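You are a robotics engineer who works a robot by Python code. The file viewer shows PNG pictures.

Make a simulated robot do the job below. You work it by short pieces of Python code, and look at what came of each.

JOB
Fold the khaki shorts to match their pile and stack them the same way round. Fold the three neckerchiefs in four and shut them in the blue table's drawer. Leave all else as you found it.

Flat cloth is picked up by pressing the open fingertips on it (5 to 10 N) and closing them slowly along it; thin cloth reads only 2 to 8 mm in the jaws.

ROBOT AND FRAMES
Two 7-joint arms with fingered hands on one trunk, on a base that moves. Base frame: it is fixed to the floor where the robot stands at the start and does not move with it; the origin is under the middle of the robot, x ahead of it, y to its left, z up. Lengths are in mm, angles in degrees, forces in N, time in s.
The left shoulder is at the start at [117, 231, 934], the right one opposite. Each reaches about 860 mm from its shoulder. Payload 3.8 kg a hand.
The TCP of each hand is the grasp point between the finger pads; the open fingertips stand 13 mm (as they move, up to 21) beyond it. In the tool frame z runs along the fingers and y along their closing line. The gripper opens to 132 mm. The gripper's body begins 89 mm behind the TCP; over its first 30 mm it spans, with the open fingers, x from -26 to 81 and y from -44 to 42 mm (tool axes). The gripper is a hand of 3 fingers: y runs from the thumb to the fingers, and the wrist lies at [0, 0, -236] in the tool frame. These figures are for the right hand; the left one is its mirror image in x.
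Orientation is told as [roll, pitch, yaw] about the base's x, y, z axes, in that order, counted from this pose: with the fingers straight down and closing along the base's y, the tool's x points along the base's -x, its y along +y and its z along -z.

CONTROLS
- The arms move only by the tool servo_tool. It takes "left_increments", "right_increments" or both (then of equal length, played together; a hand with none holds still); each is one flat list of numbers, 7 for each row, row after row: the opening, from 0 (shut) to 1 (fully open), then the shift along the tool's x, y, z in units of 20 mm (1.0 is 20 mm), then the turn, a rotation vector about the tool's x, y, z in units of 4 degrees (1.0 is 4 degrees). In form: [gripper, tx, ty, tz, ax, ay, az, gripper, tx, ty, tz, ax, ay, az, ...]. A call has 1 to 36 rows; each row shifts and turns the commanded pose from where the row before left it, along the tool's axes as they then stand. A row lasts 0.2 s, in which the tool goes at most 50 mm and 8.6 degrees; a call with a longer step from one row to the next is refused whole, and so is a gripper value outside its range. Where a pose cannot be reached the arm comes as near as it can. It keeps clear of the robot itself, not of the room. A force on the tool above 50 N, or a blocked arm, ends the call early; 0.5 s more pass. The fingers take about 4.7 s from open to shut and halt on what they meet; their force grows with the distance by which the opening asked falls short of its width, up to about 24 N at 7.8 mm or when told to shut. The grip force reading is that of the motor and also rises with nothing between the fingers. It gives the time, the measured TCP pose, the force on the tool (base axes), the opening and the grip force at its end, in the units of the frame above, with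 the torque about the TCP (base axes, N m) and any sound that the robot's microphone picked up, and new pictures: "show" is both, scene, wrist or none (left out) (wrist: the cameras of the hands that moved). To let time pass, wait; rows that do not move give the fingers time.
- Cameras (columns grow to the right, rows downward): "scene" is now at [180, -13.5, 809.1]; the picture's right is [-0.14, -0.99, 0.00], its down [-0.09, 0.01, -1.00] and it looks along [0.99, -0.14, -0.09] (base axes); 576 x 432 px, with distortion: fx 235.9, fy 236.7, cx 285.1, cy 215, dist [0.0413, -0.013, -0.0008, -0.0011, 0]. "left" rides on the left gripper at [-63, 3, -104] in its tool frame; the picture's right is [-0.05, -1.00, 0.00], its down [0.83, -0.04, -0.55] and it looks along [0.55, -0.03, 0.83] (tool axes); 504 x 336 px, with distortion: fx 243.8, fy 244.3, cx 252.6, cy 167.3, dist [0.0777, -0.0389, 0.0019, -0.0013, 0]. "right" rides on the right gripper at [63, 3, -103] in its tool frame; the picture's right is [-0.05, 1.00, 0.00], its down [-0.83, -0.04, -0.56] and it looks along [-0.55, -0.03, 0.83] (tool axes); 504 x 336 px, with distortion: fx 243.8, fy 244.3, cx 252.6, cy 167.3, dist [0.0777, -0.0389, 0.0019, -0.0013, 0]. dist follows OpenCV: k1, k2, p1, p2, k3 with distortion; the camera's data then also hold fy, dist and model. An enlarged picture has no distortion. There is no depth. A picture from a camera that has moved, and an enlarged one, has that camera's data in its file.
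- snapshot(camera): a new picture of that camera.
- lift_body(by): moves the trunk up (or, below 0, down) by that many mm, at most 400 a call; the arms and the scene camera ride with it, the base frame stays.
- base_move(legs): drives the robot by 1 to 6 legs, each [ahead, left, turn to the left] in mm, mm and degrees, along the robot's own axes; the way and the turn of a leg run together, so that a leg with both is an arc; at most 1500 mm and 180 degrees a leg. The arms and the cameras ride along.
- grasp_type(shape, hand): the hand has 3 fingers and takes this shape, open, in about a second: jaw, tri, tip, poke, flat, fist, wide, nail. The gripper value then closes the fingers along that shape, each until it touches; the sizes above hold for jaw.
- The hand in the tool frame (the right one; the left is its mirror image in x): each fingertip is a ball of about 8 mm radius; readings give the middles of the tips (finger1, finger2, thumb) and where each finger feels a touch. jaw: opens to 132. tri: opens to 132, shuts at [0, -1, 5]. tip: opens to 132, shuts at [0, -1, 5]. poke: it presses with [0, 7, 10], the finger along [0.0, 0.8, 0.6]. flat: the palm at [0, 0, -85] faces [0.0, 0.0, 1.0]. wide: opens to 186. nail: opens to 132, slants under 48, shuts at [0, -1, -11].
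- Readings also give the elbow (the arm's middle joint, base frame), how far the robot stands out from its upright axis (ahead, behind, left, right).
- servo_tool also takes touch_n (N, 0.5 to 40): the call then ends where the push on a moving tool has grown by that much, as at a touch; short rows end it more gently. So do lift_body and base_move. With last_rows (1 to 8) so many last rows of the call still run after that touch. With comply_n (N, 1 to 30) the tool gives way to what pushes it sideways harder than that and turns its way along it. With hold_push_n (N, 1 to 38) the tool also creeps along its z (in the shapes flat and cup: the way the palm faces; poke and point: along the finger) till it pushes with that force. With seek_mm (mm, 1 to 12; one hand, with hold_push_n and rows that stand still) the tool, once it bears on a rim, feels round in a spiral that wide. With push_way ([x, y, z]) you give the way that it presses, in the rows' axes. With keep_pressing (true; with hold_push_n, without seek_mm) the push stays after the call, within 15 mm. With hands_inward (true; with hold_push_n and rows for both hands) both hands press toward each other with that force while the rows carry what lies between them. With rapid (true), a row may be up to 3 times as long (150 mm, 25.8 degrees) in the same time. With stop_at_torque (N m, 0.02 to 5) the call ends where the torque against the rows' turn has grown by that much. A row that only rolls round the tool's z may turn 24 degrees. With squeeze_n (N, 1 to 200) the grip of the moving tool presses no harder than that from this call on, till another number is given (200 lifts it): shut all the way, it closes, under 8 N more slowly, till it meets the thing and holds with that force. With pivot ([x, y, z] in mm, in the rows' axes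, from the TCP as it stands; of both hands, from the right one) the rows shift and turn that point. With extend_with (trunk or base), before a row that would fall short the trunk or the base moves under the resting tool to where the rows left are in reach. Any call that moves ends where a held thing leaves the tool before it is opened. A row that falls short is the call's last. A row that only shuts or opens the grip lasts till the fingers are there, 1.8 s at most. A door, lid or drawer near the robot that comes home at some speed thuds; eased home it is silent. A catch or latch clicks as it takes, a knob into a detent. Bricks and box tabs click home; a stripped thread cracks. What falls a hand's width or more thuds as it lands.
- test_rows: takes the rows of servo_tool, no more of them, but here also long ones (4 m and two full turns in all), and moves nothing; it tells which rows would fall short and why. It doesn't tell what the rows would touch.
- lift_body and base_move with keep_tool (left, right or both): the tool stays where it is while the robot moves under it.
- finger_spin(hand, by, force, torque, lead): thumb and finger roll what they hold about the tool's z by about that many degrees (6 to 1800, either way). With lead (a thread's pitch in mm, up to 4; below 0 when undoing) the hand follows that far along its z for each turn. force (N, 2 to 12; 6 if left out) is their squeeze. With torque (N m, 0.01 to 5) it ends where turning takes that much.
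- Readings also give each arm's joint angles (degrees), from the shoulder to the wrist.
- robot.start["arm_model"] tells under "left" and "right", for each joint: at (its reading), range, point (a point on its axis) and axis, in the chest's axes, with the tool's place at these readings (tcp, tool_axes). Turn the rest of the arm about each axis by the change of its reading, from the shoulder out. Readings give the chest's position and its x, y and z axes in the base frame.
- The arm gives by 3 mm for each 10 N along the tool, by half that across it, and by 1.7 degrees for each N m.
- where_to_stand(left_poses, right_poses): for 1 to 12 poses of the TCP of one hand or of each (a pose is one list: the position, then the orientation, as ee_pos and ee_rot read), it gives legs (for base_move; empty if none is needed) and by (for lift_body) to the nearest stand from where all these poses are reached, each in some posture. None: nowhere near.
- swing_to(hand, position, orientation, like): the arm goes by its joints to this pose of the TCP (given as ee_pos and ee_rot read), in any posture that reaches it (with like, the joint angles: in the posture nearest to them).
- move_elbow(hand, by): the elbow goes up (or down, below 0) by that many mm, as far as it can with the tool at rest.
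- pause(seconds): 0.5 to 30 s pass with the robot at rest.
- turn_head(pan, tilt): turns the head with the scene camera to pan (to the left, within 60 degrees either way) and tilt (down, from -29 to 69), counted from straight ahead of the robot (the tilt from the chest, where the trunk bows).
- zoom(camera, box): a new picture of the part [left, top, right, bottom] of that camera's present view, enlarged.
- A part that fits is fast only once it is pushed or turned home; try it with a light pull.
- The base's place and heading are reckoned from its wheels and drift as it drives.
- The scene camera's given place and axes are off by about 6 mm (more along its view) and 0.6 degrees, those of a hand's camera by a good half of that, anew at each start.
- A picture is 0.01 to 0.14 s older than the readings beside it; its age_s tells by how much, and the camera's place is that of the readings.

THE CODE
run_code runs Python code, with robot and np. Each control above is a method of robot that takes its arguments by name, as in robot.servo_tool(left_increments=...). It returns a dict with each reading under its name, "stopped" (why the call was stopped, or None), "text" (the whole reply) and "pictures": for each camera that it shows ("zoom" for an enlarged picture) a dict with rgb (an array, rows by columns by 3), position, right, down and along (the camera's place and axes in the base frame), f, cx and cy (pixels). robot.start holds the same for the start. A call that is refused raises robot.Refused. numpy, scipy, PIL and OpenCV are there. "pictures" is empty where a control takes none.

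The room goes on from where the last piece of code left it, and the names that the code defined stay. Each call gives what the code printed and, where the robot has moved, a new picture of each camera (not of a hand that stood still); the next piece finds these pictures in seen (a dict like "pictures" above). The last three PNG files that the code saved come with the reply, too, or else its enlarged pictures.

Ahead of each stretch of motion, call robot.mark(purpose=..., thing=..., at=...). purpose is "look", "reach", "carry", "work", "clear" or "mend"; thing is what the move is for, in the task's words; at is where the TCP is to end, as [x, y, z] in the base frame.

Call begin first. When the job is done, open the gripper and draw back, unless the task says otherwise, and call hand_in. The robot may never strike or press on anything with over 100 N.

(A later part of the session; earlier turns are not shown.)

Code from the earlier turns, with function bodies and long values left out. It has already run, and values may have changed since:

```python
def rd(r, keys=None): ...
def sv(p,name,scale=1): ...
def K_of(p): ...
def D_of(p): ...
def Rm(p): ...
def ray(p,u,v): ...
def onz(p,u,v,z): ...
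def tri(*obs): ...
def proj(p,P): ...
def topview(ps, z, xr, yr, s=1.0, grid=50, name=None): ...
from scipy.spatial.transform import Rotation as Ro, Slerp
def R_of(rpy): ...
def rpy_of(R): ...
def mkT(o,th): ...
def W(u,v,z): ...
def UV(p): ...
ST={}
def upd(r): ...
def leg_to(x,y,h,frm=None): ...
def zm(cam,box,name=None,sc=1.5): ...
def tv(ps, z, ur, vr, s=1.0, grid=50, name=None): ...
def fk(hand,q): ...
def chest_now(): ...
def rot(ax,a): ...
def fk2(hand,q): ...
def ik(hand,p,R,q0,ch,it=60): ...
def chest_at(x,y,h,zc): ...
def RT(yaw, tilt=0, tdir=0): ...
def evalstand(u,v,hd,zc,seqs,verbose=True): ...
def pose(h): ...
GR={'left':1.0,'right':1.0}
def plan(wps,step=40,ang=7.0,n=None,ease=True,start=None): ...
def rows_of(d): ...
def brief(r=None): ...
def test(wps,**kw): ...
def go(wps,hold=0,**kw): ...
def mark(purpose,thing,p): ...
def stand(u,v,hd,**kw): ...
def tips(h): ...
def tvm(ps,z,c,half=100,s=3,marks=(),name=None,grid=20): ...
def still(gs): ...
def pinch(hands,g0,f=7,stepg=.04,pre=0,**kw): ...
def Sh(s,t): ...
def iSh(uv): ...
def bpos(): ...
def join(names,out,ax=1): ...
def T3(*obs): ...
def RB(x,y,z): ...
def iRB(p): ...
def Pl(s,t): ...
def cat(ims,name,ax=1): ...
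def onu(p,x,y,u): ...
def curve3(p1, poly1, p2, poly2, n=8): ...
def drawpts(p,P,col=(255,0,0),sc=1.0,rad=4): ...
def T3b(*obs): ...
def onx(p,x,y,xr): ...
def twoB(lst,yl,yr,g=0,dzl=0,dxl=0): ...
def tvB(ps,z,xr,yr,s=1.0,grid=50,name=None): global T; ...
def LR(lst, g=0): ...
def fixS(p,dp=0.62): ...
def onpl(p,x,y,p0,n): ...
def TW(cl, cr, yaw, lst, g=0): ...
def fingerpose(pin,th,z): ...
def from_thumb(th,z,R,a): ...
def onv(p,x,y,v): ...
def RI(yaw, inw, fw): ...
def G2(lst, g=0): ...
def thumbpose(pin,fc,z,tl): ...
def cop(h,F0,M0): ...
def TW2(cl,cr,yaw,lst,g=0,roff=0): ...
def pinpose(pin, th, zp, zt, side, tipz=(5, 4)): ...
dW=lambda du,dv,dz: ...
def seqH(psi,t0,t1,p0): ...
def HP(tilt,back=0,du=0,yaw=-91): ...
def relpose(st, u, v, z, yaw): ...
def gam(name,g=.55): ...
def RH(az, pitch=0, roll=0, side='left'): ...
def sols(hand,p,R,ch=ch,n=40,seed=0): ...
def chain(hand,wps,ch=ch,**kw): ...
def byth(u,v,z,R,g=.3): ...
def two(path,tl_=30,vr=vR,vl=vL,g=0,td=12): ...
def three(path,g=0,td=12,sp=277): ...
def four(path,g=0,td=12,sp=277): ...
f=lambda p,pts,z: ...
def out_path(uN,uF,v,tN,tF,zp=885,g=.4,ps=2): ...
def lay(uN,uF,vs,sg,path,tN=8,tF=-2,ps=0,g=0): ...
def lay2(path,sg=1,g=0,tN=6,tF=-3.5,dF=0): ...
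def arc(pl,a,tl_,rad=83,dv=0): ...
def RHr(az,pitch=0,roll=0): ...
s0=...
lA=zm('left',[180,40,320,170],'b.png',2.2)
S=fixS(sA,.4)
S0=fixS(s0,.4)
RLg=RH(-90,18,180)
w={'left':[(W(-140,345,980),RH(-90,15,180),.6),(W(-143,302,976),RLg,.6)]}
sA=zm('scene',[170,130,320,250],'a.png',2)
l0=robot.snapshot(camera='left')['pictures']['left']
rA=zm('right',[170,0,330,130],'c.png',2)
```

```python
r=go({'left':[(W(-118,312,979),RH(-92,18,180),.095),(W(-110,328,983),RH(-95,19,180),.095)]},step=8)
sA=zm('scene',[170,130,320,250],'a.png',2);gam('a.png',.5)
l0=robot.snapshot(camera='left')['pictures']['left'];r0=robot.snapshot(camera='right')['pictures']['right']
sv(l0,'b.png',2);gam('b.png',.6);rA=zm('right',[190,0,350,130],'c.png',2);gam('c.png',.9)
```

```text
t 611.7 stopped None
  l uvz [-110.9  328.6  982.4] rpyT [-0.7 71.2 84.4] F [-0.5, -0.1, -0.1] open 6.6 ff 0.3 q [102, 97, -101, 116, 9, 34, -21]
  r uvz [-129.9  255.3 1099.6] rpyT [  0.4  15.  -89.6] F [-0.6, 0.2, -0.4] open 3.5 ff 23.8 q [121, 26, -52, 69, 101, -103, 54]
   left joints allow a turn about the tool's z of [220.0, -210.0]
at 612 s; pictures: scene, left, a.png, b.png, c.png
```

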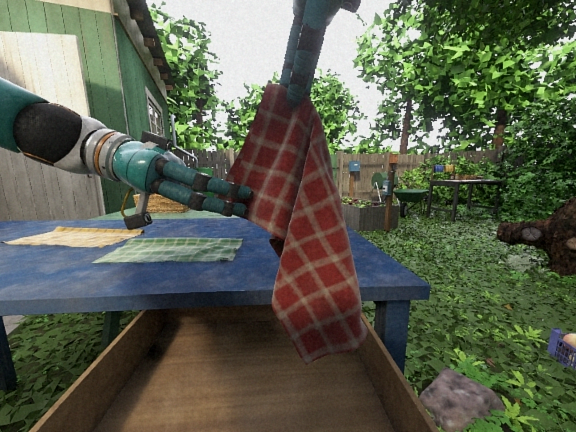

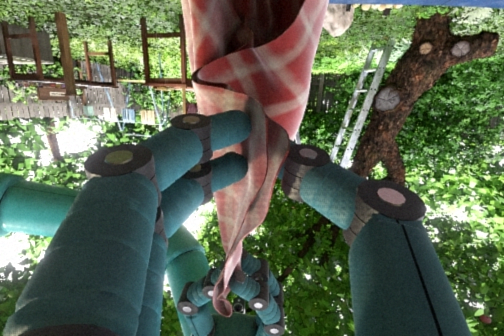

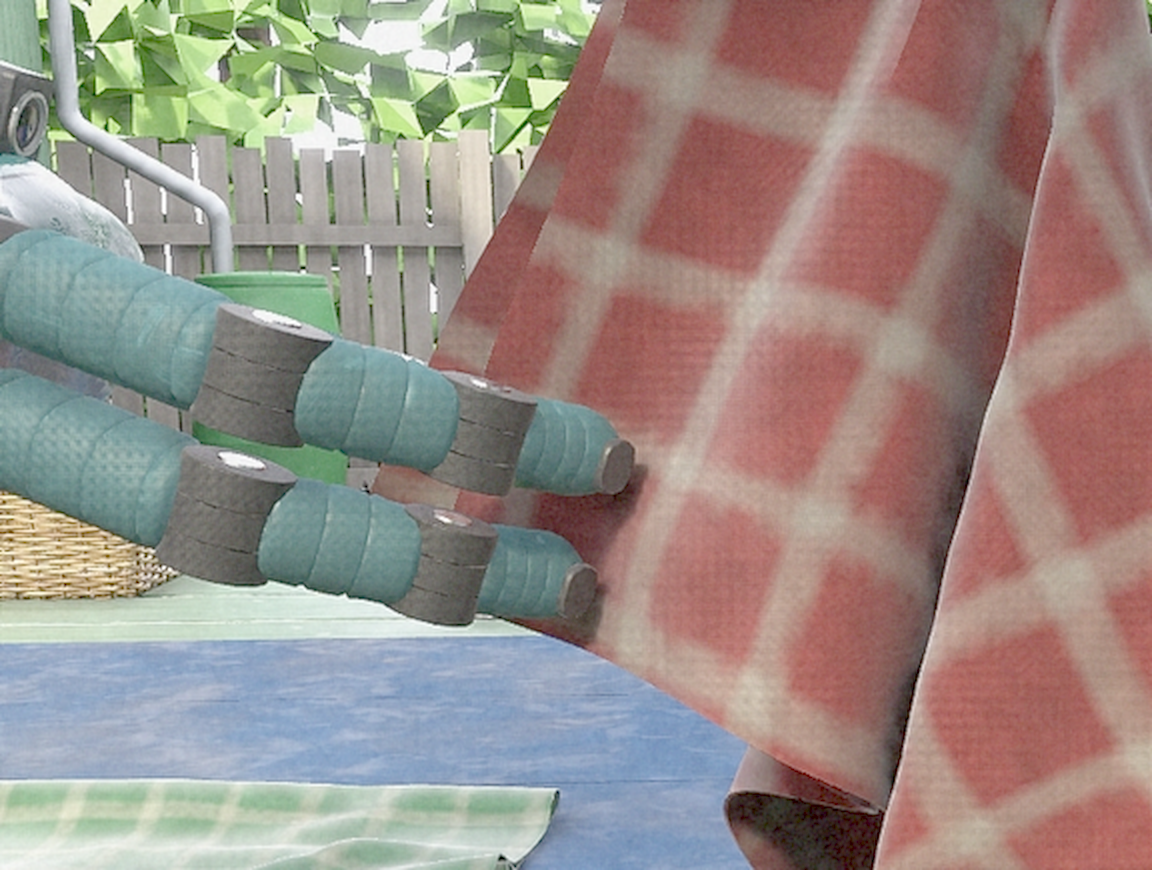

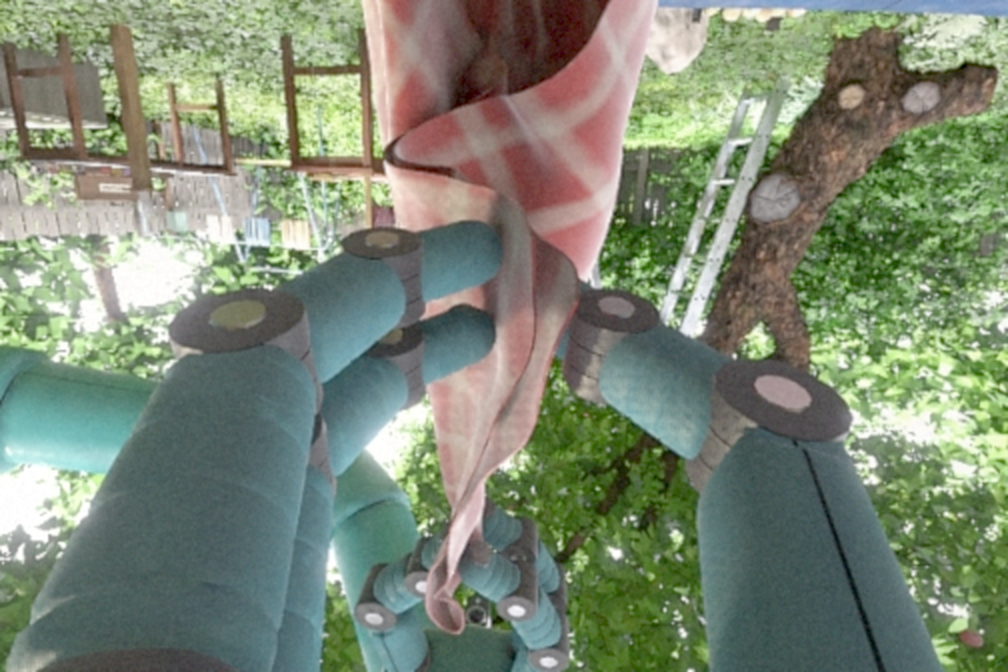

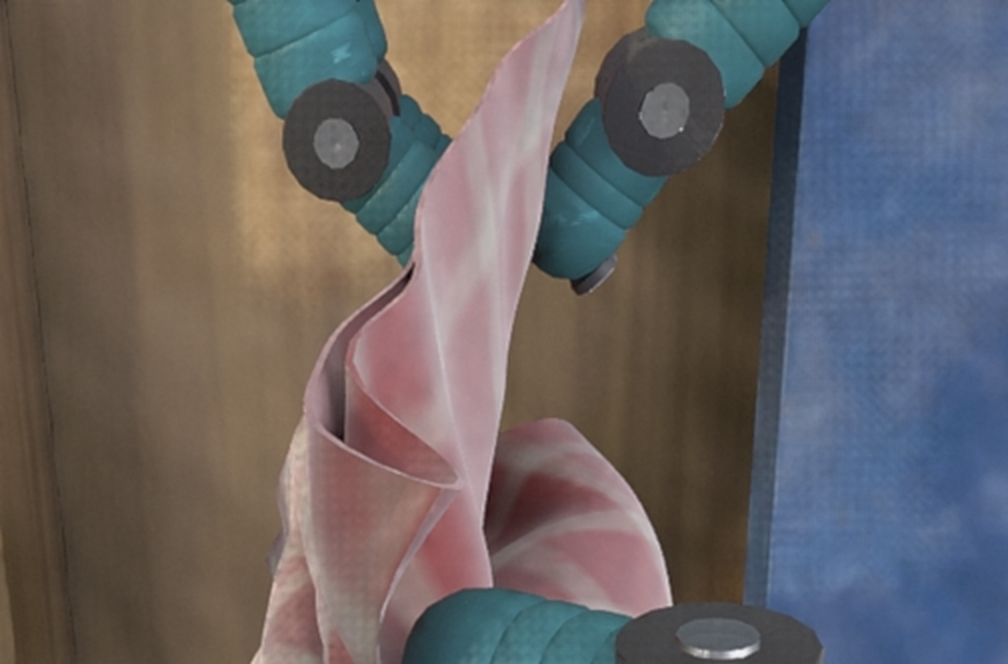

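```python
r=go({'left':[(W(-86,316,986),RH(-104,19,180),.095)]},step=8,ang=3)
sA=zm('scene',[170,130,320,250],'a.png',2);gam('a.png',.5)
l0=robot.snapshot(camera='left')['pictures']['left'];r0=robot.snapshot(camera='right')['pictures']['right']
lA=zm('left',[180,50,340,260],'b.png',2);gam('b.png',.6);rA=zm('right',[210,0,370,130],'c.png',2);gam('c.png',.9)
```

```text
t 613.9 stopped None
  l uvz [-86.  315.8 985.7] rpyT [ 0.9 70.8 76.7] F [-0.6, -0.6, -0.4] open 6.6 ff 0.5 q [104, 89, -100, 102, 5, 48, -16]
  r uvz [-129.9  255.5 1099.7] rpyT [  0.4  15.  -89.6] F [-0.9, 0.2, -0.2] open 3.5 ff 24.1 q [121, 26, -52, 69, 101, -103, 54]
   left joints allow a turn about the tool's z of [210.0, -210.0]
at 615 s; pictures: scene, left, a.png, b.png, c.png
```

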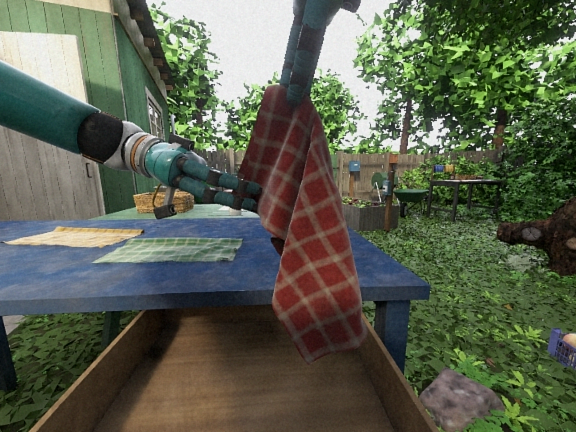

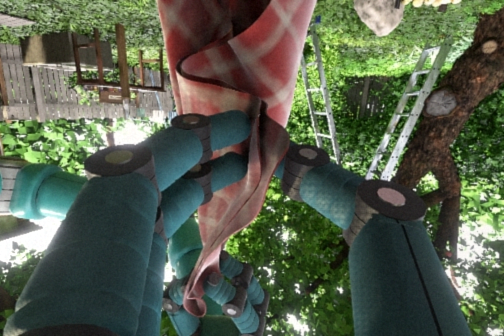

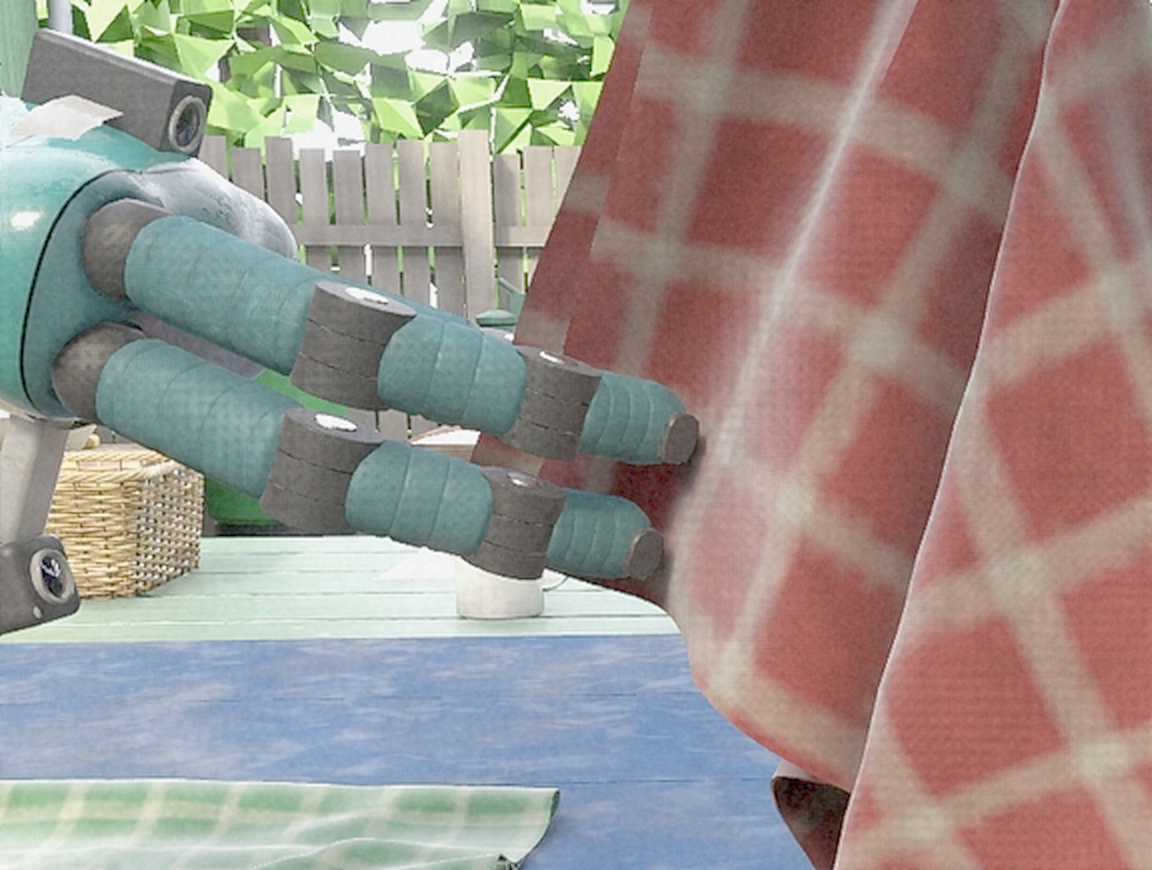

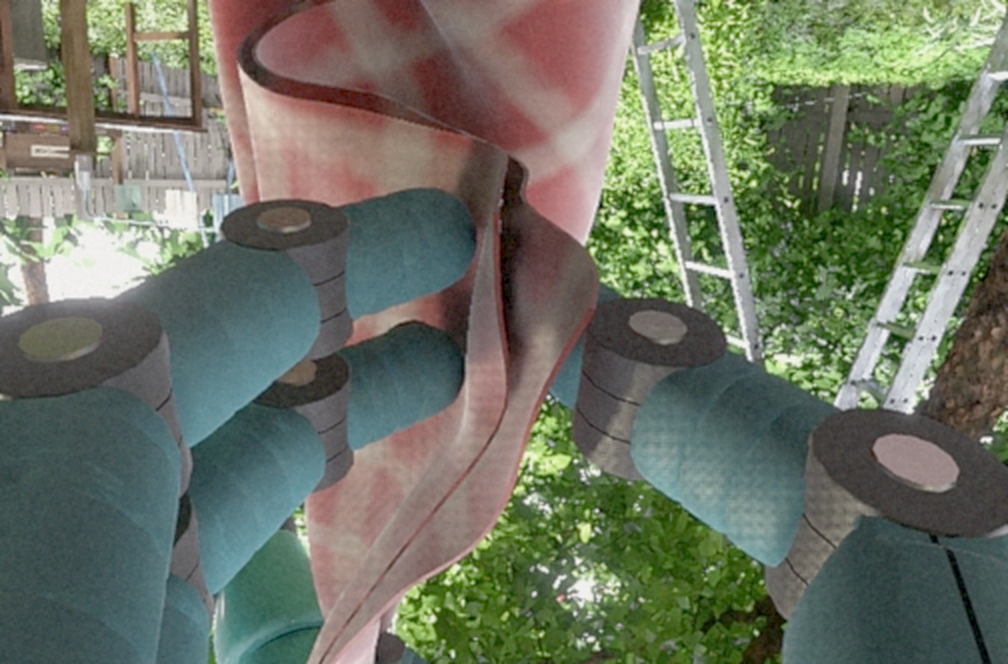

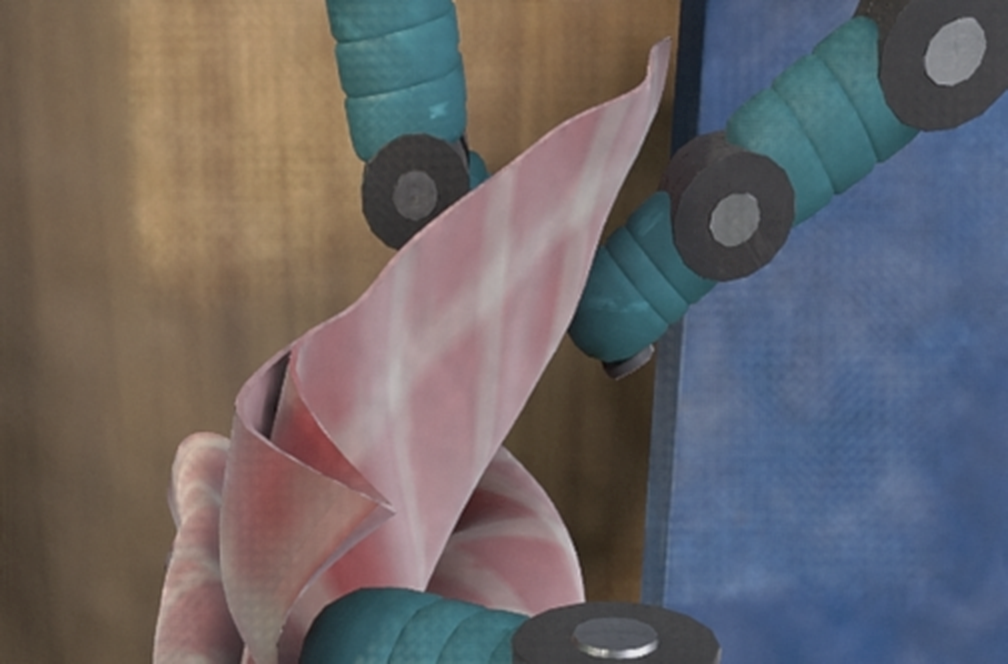

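```python
rows=[0,0,0,.1,0,0,0]*2+still([0,0,0])
r=upd(robot.servo_tool(left_increments=rows));GR['left']=0;brief(r)
sA=zm('scene',[170,130,320,250],'a.png',2);gam('a.png',.5)
lA=zm('left',[180,50,340,260],'b.png',2);gam('b.png',.6)
print(ST['left_fingertips'])
```

```text
t 615.7 stopped None
  l uvz [-86.6 312.  984.5] rpyT [ 0.9 70.9 76.8] F [-1.0, -0.5, 0.8] open 4.5 ff 24.1 q [104, 88, -100, 102, 5, 47, -16]
  r uvz [-129.8  255.4 1099. ] rpyT [  0.4  15.  -89.6] F [0.1, 0.6, -1.8] open 3.0 ff 24.0 q [121, 26, -52, 69, 101, -103, 54]
   left_mean force [-1.25, -0.62, 0.82]
   right_mean force [-0.01, 0.48, -1.7]
   left joints allow a turn about the tool's z of [210.0, -210.0]
[[-12.1, 6.5, 2.8], [11.7, 5.3, 3.3], [0.6, -5.0, 1.2]]
at 616 s; pictures: scene, left, a.png, b.png
```

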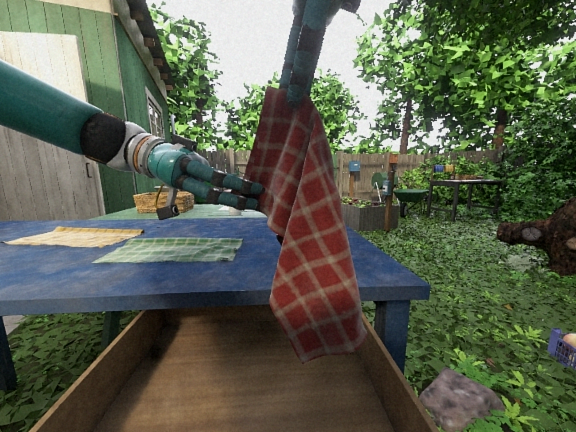

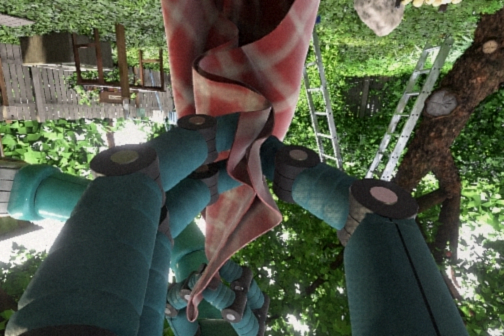

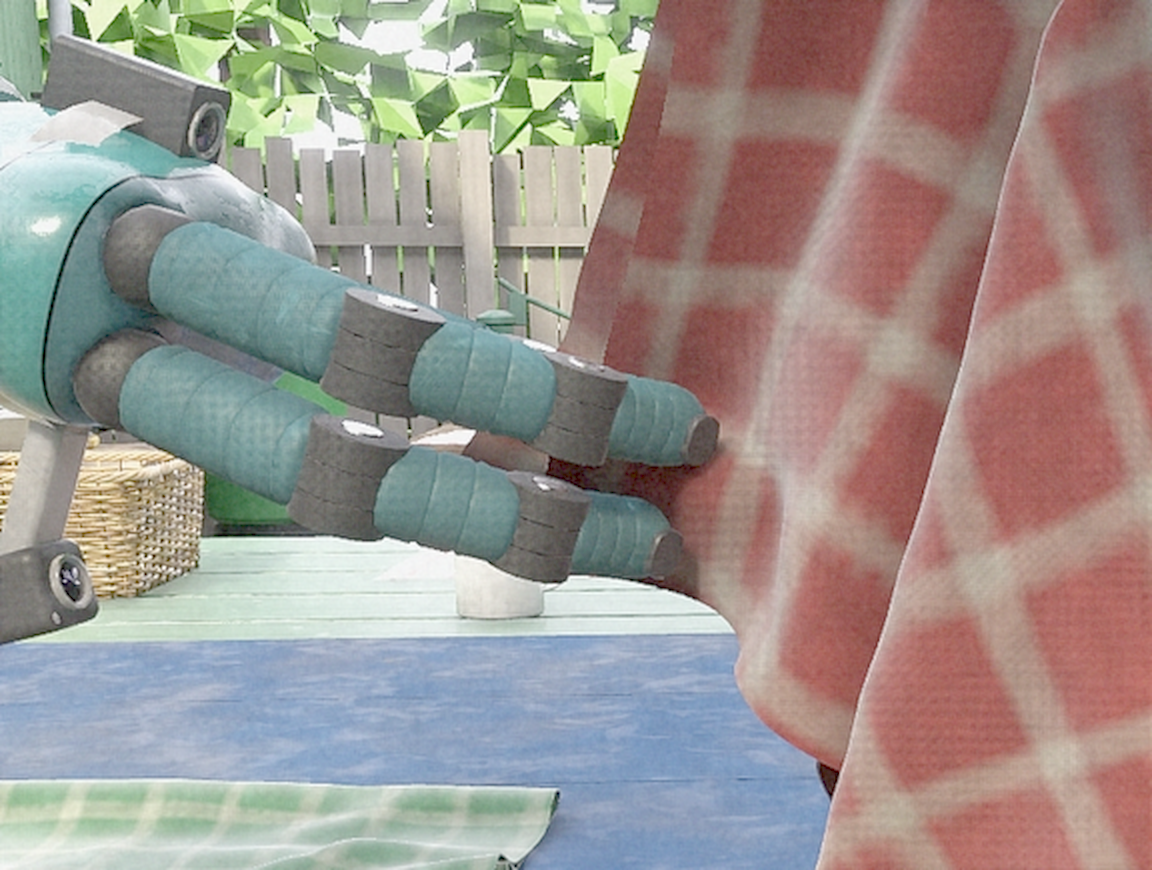

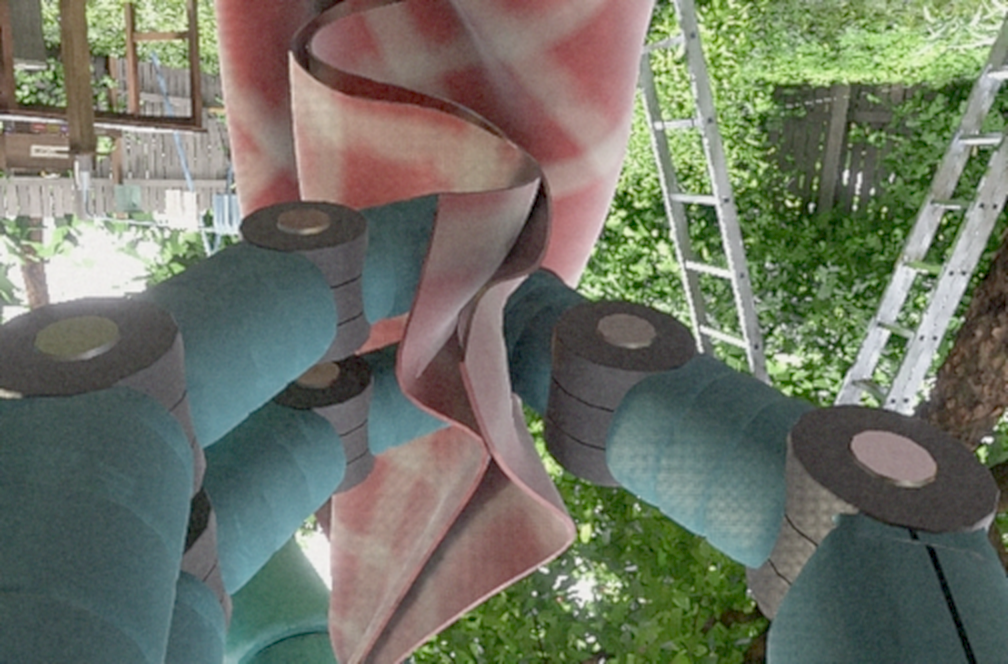

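```python
pl,Rl=pose('left');pr,Rr=pose('right')
RLf=RT(90,4,-90);RRf=RT(-90,57,90)
sl=Slerp([0,1],Ro.from_matrix([Rl,RLf]));sr=Slerp([0,1],Ro.from_matrix([Rr,RRf]))
w={'left':[(W(-103,321,1003),sl(.25).as_matrix(),0),(W(-125,327,1025),sl(.55).as_matrix(),0),(W(-165,322,1062),RLf,0)],
   'right':[(W(-135,244,1097),sr(.25).as_matrix(),0),(W(-145,223,1088),sr(.55).as_matrix(),0),(W(-165,195,1062),RRf,0)]}
print([np.linalg.norm(a[0]-b_[0]).round() for a,b_ in zip(w['left'],w['right'])])
def rev(path,vr=190,vl=317,g=0):
    V=dW(0,1,0)
    return {'left':[(W(u,vl,z),rot(V,np.radians(-ln))@RLf,g) for u,z,ln in path],'right':[(W(u,vr,z),rot(V,np.radians(-ln))@RRf,g) for u,z,ln in path]}
w2=rev([(-236,1025,0),(-200,995,0),(-140,955,0),(-80,895,3),(-50,838,8),(-90,815,12),(-140,785,16),(-178,750,20),(-225,755,20)])
print(w2['left'][-1][1][:,2]@dW(1,0,0))
test({h:w[h]+w2[h] for h in w},step=40)
```

```text
[np.float64(126.0), np.float64(123.0), np.float64(127.0)]
0.34118699944638753
26 rows: every row is in reach
left fingertips at the last pose, as now bent (base frame): [[561.0, 40.0, 749.0], [554.0, 17.0, 751.0], [567.0, 26.0, 755.0]]
right fingertips at the last pose, as now bent (base frame): [[534.0, -87.0, 766.0], [537.0, -101.0, 746.0], [525.0, -94.0, 755.0]]
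at 616 s; pictures: scene
```

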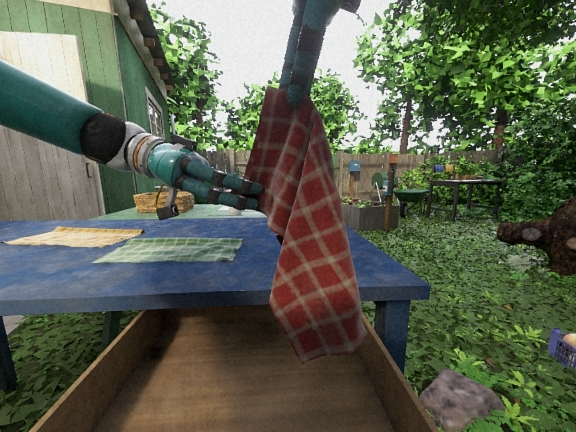

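```python
mark('mend','red neckerchief',W(-178,190,750))
r=go(w,step=15,ang=6)
r=upd(robot.turn_head(pan=8,tilt=32))
s0=robot.snapshot(camera='scene')['pictures']['scene']
l0=robot.snapshot(camera='left')['pictures']['left'];r0=robot.snapshot(camera='right')['pictures']['right']
sv(s0,'a.png',2);gam('a.png',.55);sv(l0,'b.png',2);gam('b.png',.7);sv(r0,'c.png',2);gam('c.png',.7)
```

```text
t 619.5 stopped None
  l uvz [-165.7  322.4 1062.2] rpyT [-0.3  4.2 89.9] F [-0.7, -0.2, -0.7] open 4.0 ff 24.5 q [152, 72, -109, 114, -55, 76, 83]
  r uvz [-165.2  194.3 1063.1] rpyT [ -0.2  56.9 -90.5] F [-1.7, 1.0, 0.6] open 3.0 ff 24.1 q [86, 43, -32, 91, 117, -82, 45]
   left joints allow a turn about the tool's z of [260.0, -100.0]
   right joints allow a turn about the tool's z of [160.0, -220.0]
at 621 s; pictures: scene, right, left, a.png, b.png, c.png
```

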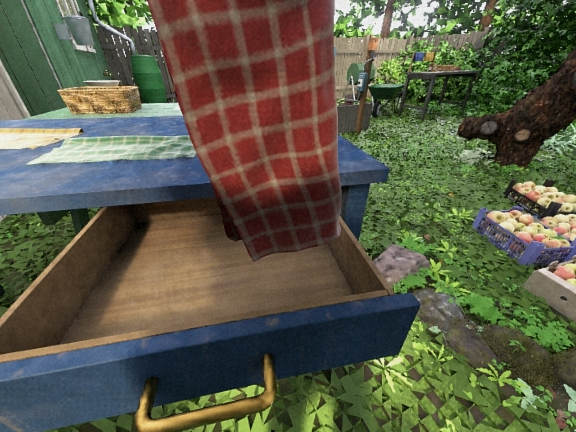

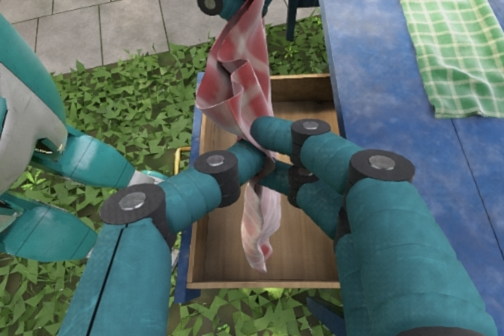

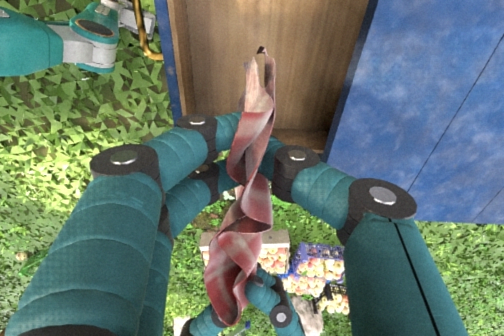

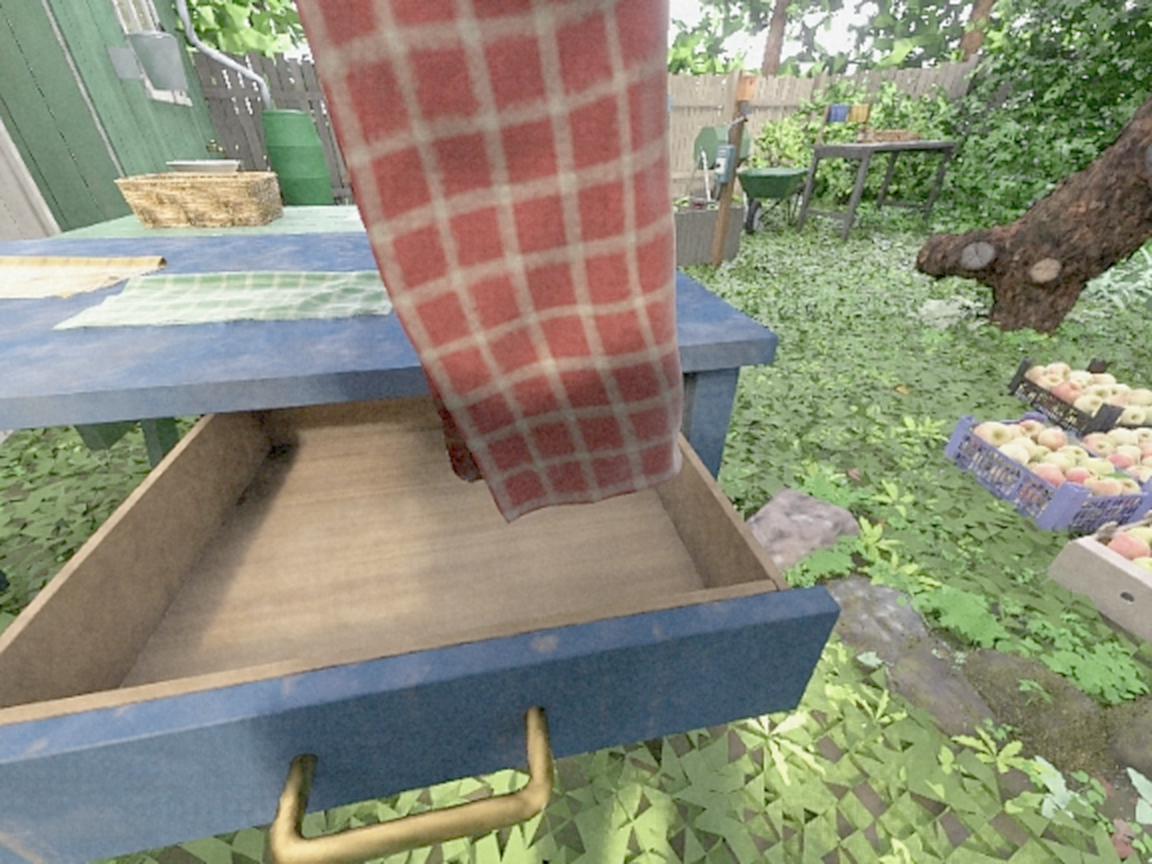

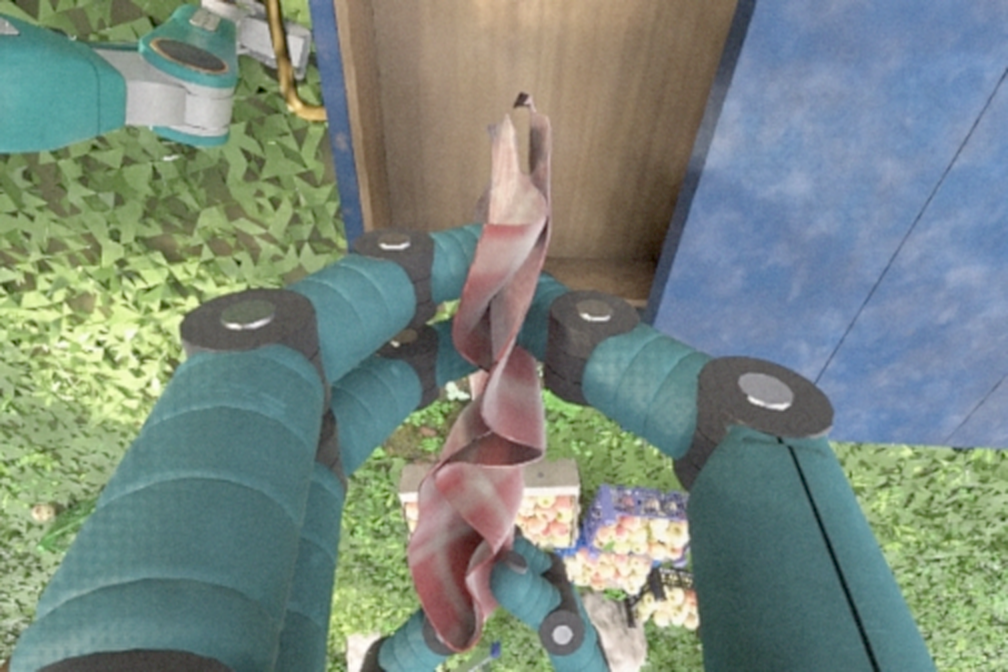

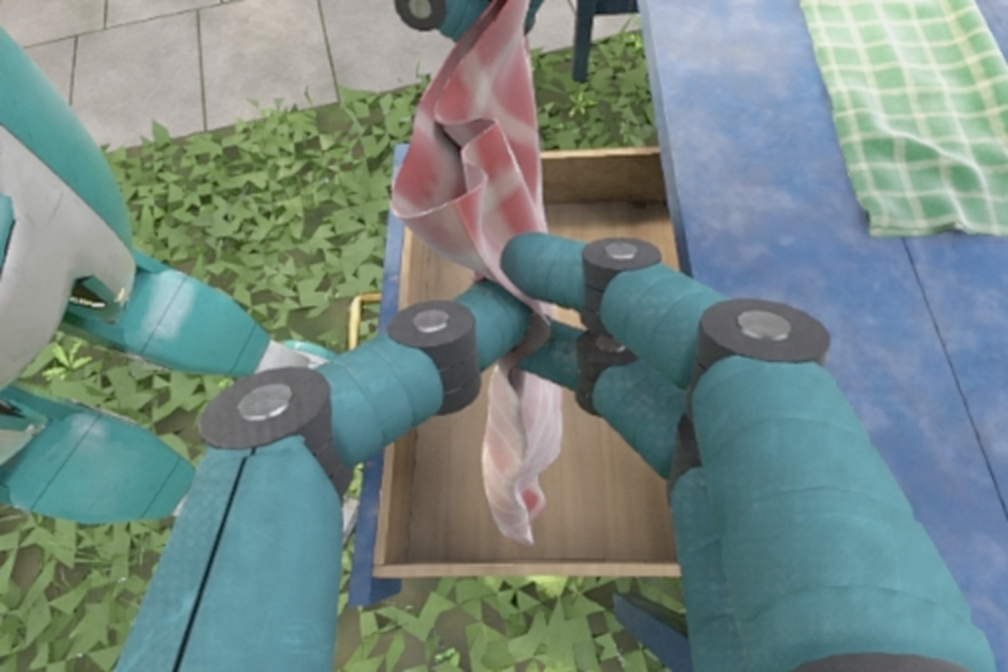

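```python
sA=zm('scene',[200,170,360,280],'a.png',2);gam('a.png',.5)
lA=zm('left',[220,35,310,125],'b.png',2);gam('b.png',.7)
rA=zm('right',[220,190,310,290],'c.png',2);gam('c.png',.7)
S0=fixS(s0,.4)
print('B',T3((S0,510/2,521/2),(l0,505/2,115/2)),T3((S0,510/2,521/2),(l0,490/2,130/2)))
print('C',T3((S0,468/2,481/2),(l0,523/2,95/2)))
print('tube end',T3((S0,678/2,470/2),(r0,530/2,543/2)))
print('drawer',UV(onz(l0,385/2,100/2,689)),UV(onz(l0,600/2,256/2,689)),UV(onz(r0,520/2,562/2,752)),UV(onz(r0,520/2,537/2,689)),'slab',UV(onz(l0,700/2,150/2,803)))
```

```text
B (array([-160.5,  274.3,  725.6]), [9.5, 9.5]) (array([-173.2,  270.3,  738.7]), [4.7, 4.7])
C (array([-148.2,  299.1,  758.8]), [7.4, 7.4])
tube end (array([-164.6,  141.8,  760.1]), [3.8, 3.8])
drawer [-267.8  281.1  689. ] [-51.7 138.  689. ] [-171.2  132.3  752. ] [-171.6  150.7  689. ] slab [-23.8 286.  803. ]
at 621 s; pictures: a.png, b.png, c.png
```

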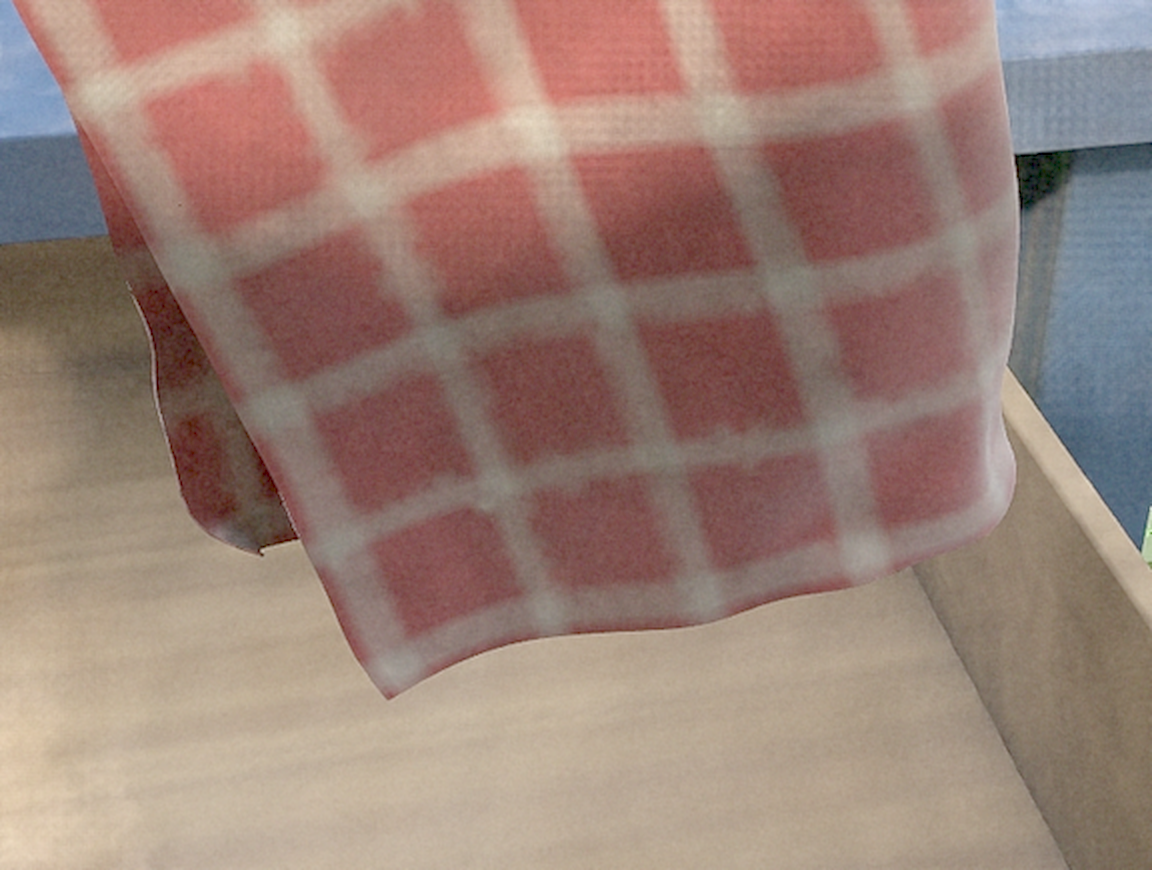

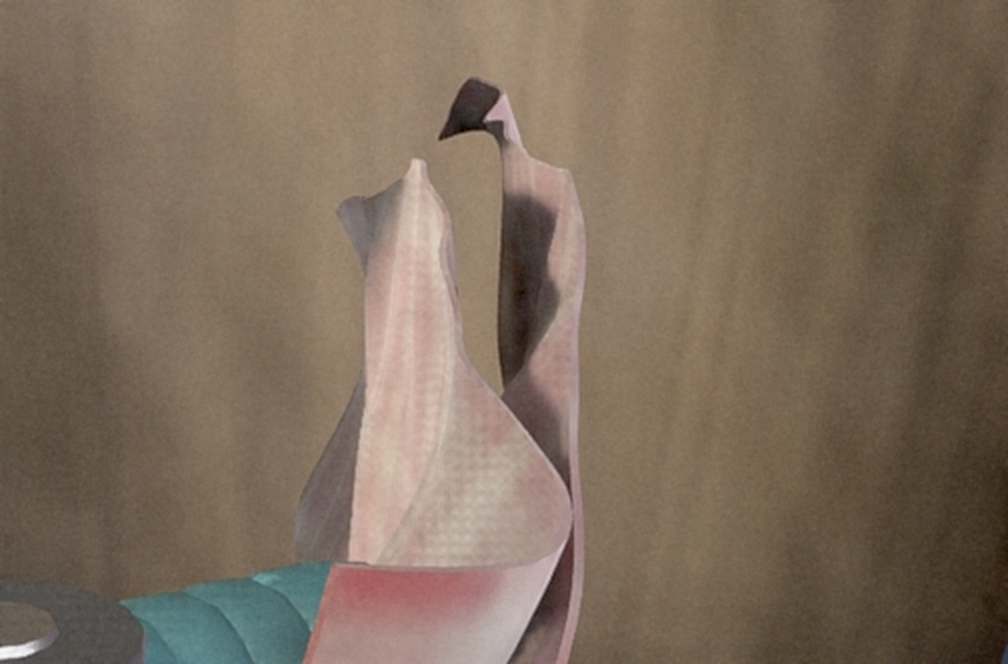

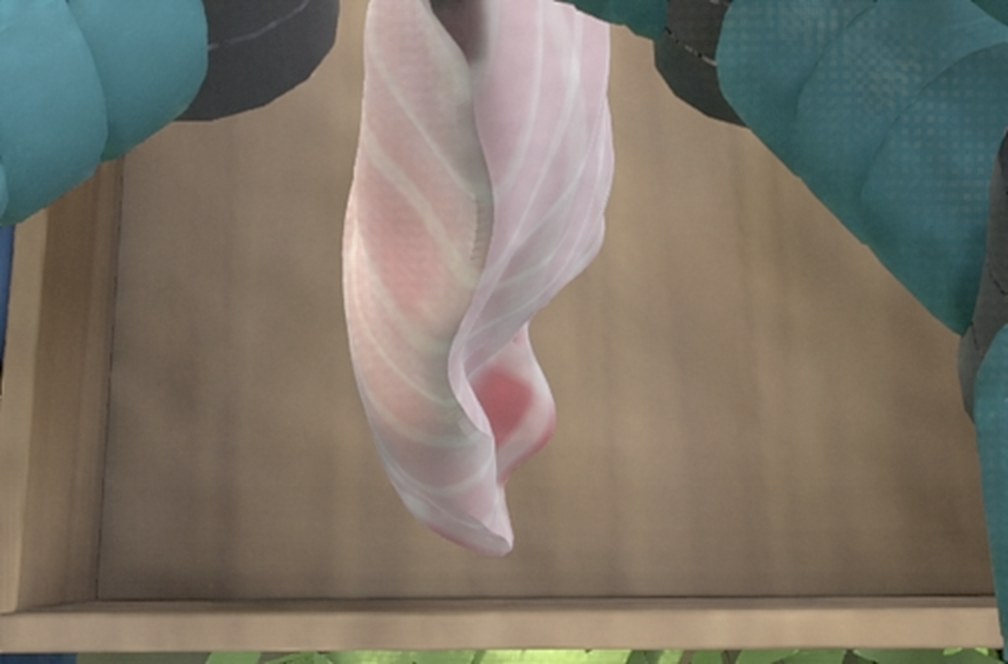

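```python
def rev(path,vr=198,vl=324,g=0):
    V=dW(0,1,0)
    return {'left':[(W(u+du,vl,z+dz),rot(V,np.radians(-ln))@RLf,g) for u,z,ln,du,dz in path],'right':[(W(u,vr,z),rot(V,np.radians(-ln))@RRf,g) for u,z,ln,du,dz in path]}
w=rev([(-215,1025,0,0,16),(-240,1004,0,0,16)])
r=go(w,n=6)
sA=zm('scene',[170,130,420,340],'a.png',2);gam('a.png',.5)
l0=robot.snapshot(camera='left')['pictures']['left'];r0=robot.snapshot(camera='right')['pictures']['right']
sv(l0,'b.png',2);gam('b.png',.7);sv(r0,'c.png',2);gam('c.png',.7)
```

```text
t 622.6 stopped None
  l uvz [-240.5  324.9 1019.8] rpyT [ 0.  4. 90.] F [-0.2, -0.5, -0.2] open 4.0 ff 23.7 q [150, 72, -105, 130, -59, 70, 98]
  r uvz [-240.2  198.  1004.3] rpyT [  0.   57.1 -90. ] F [-1.6, 0.6, 0.9] open 3.0 ff 23.5 q [72, 49, -30, 110, 114, -75, 48]
   left joints allow a turn about the tool's z of [280.0, -80.0]
   right joints allow a turn about the tool's z of [160.0, -220.0]
at 624 s; pictures: scene, right, left, a.png, b.png, c.png
```

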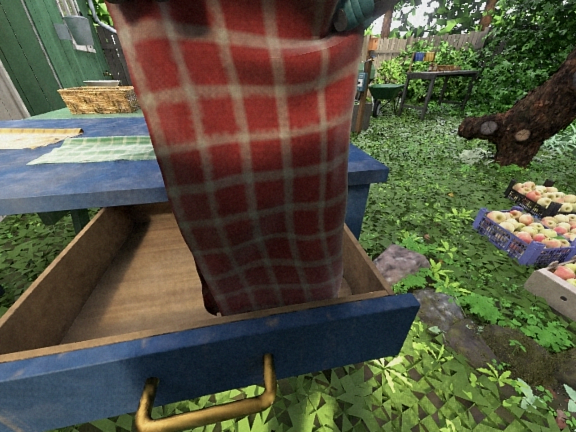

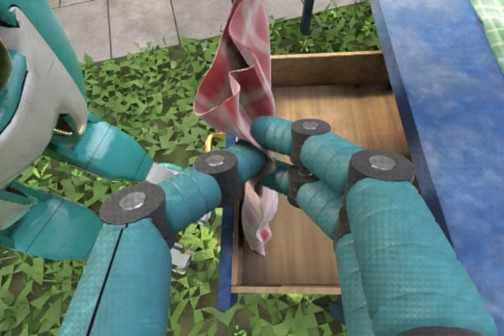

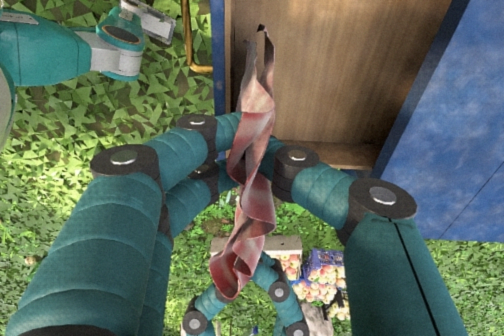

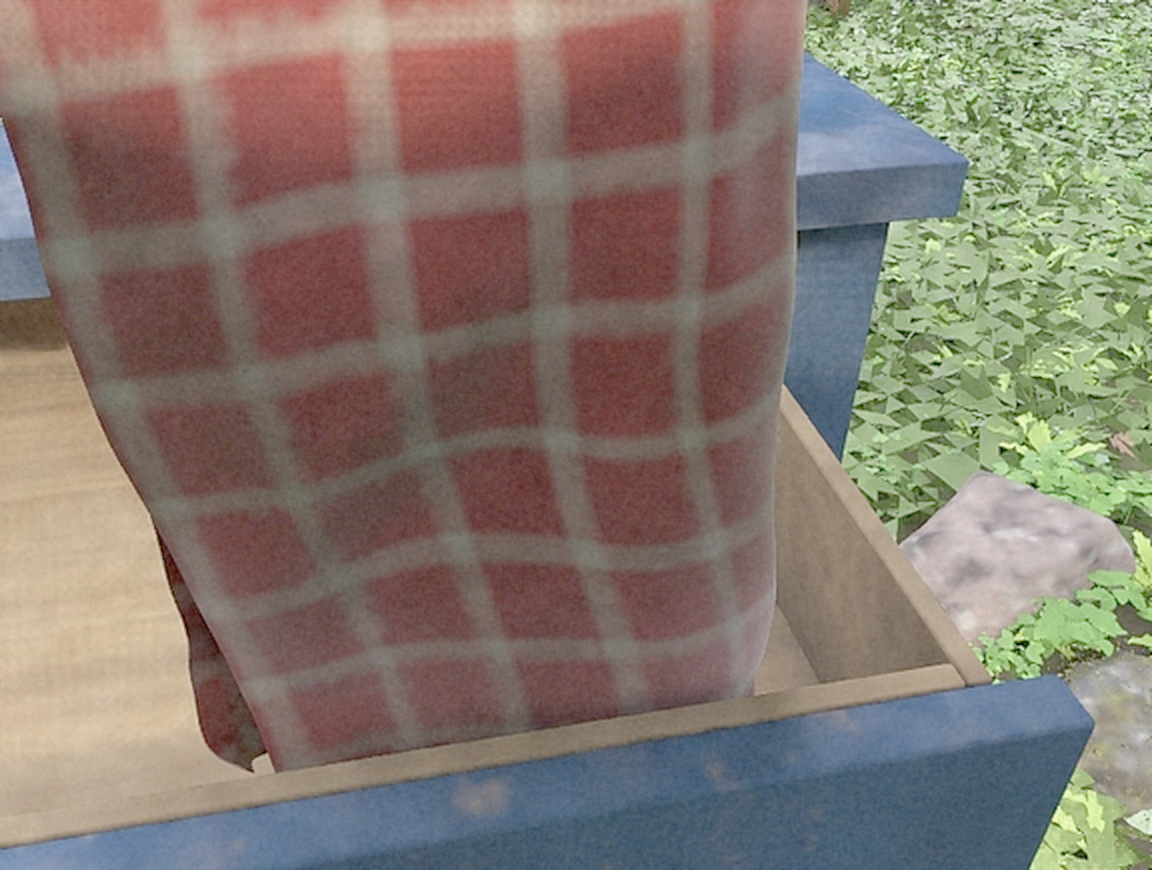

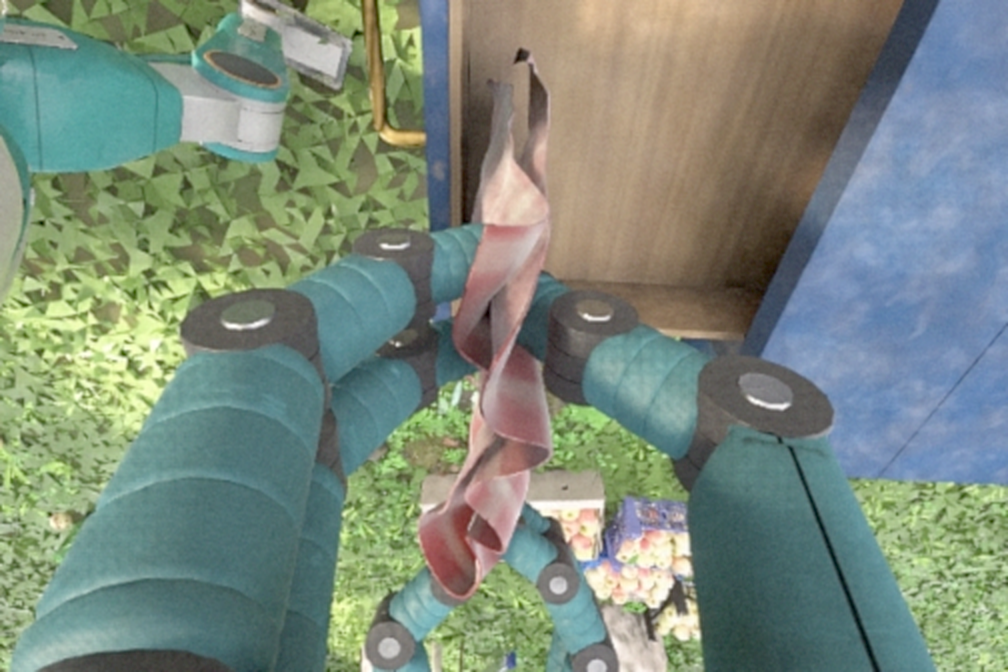

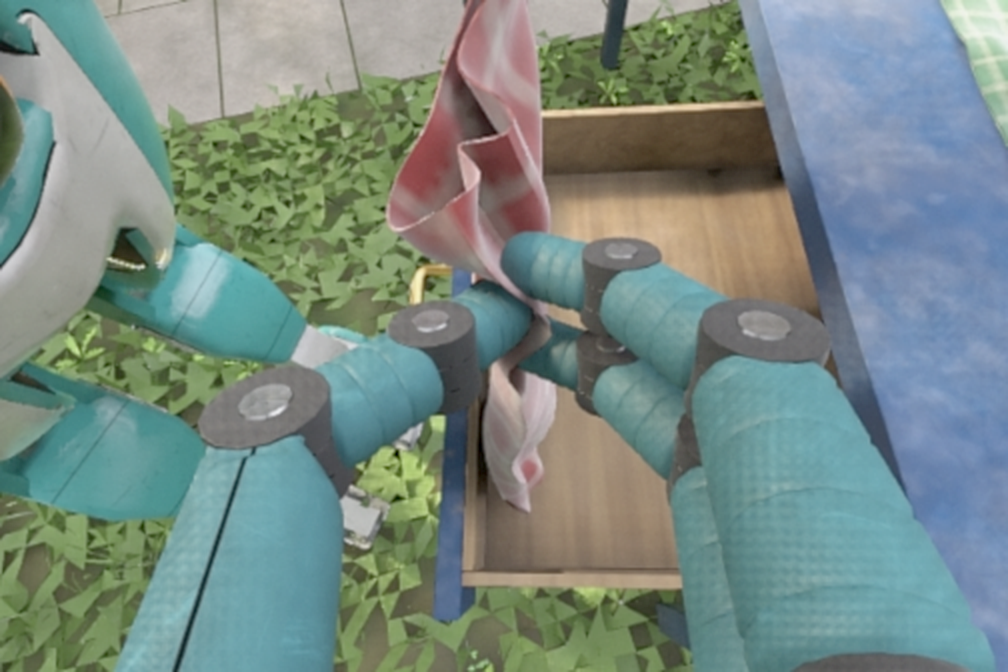

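```python
w=rev([(-232,992,0,0,16),(-195,978,0,0,16),(-145,946,2,0,16),(-95,895,4,0,16),(-72,858,6,0,16)])
r=go(w,step=18)
sA=zm('scene',[170,130,420,340],'a.png',2);gam('a.png',.5)
l0=robot.snapshot(camera='left')['pictures']['left'];r0=robot.snapshot(camera='right')['pictures']['right']
sv(l0,'b.png',2);gam('b.png',.7);sv(r0,'c.png',2);gam('c.png',.7)
```

```text
t 626.9 stopped None
  l uvz [-71.7 324.1 874.2] rpyT [-5.9  4.1 89.6] F [-0.3, -0.3, -0.5] open 4.0 ff 24.4 q [129, 64, -116, 107, -79, 56, 83]
  r uvz [-71.6 198.7 857.6] rpyT [ 10.7  56.5 -81.1] F [-1.4, 0.8, 1.3] open 3.2 ff 24.5 q [79, 27, -39, 59, 107, -77, 8]
   left joints allow a turn about the tool's z of [250.0, -90.0]
   right joints allow a turn about the tool's z of [170.0, -180.0]
at 627 s; pictures: scene, right, left, a.png, b.png, c.png
```

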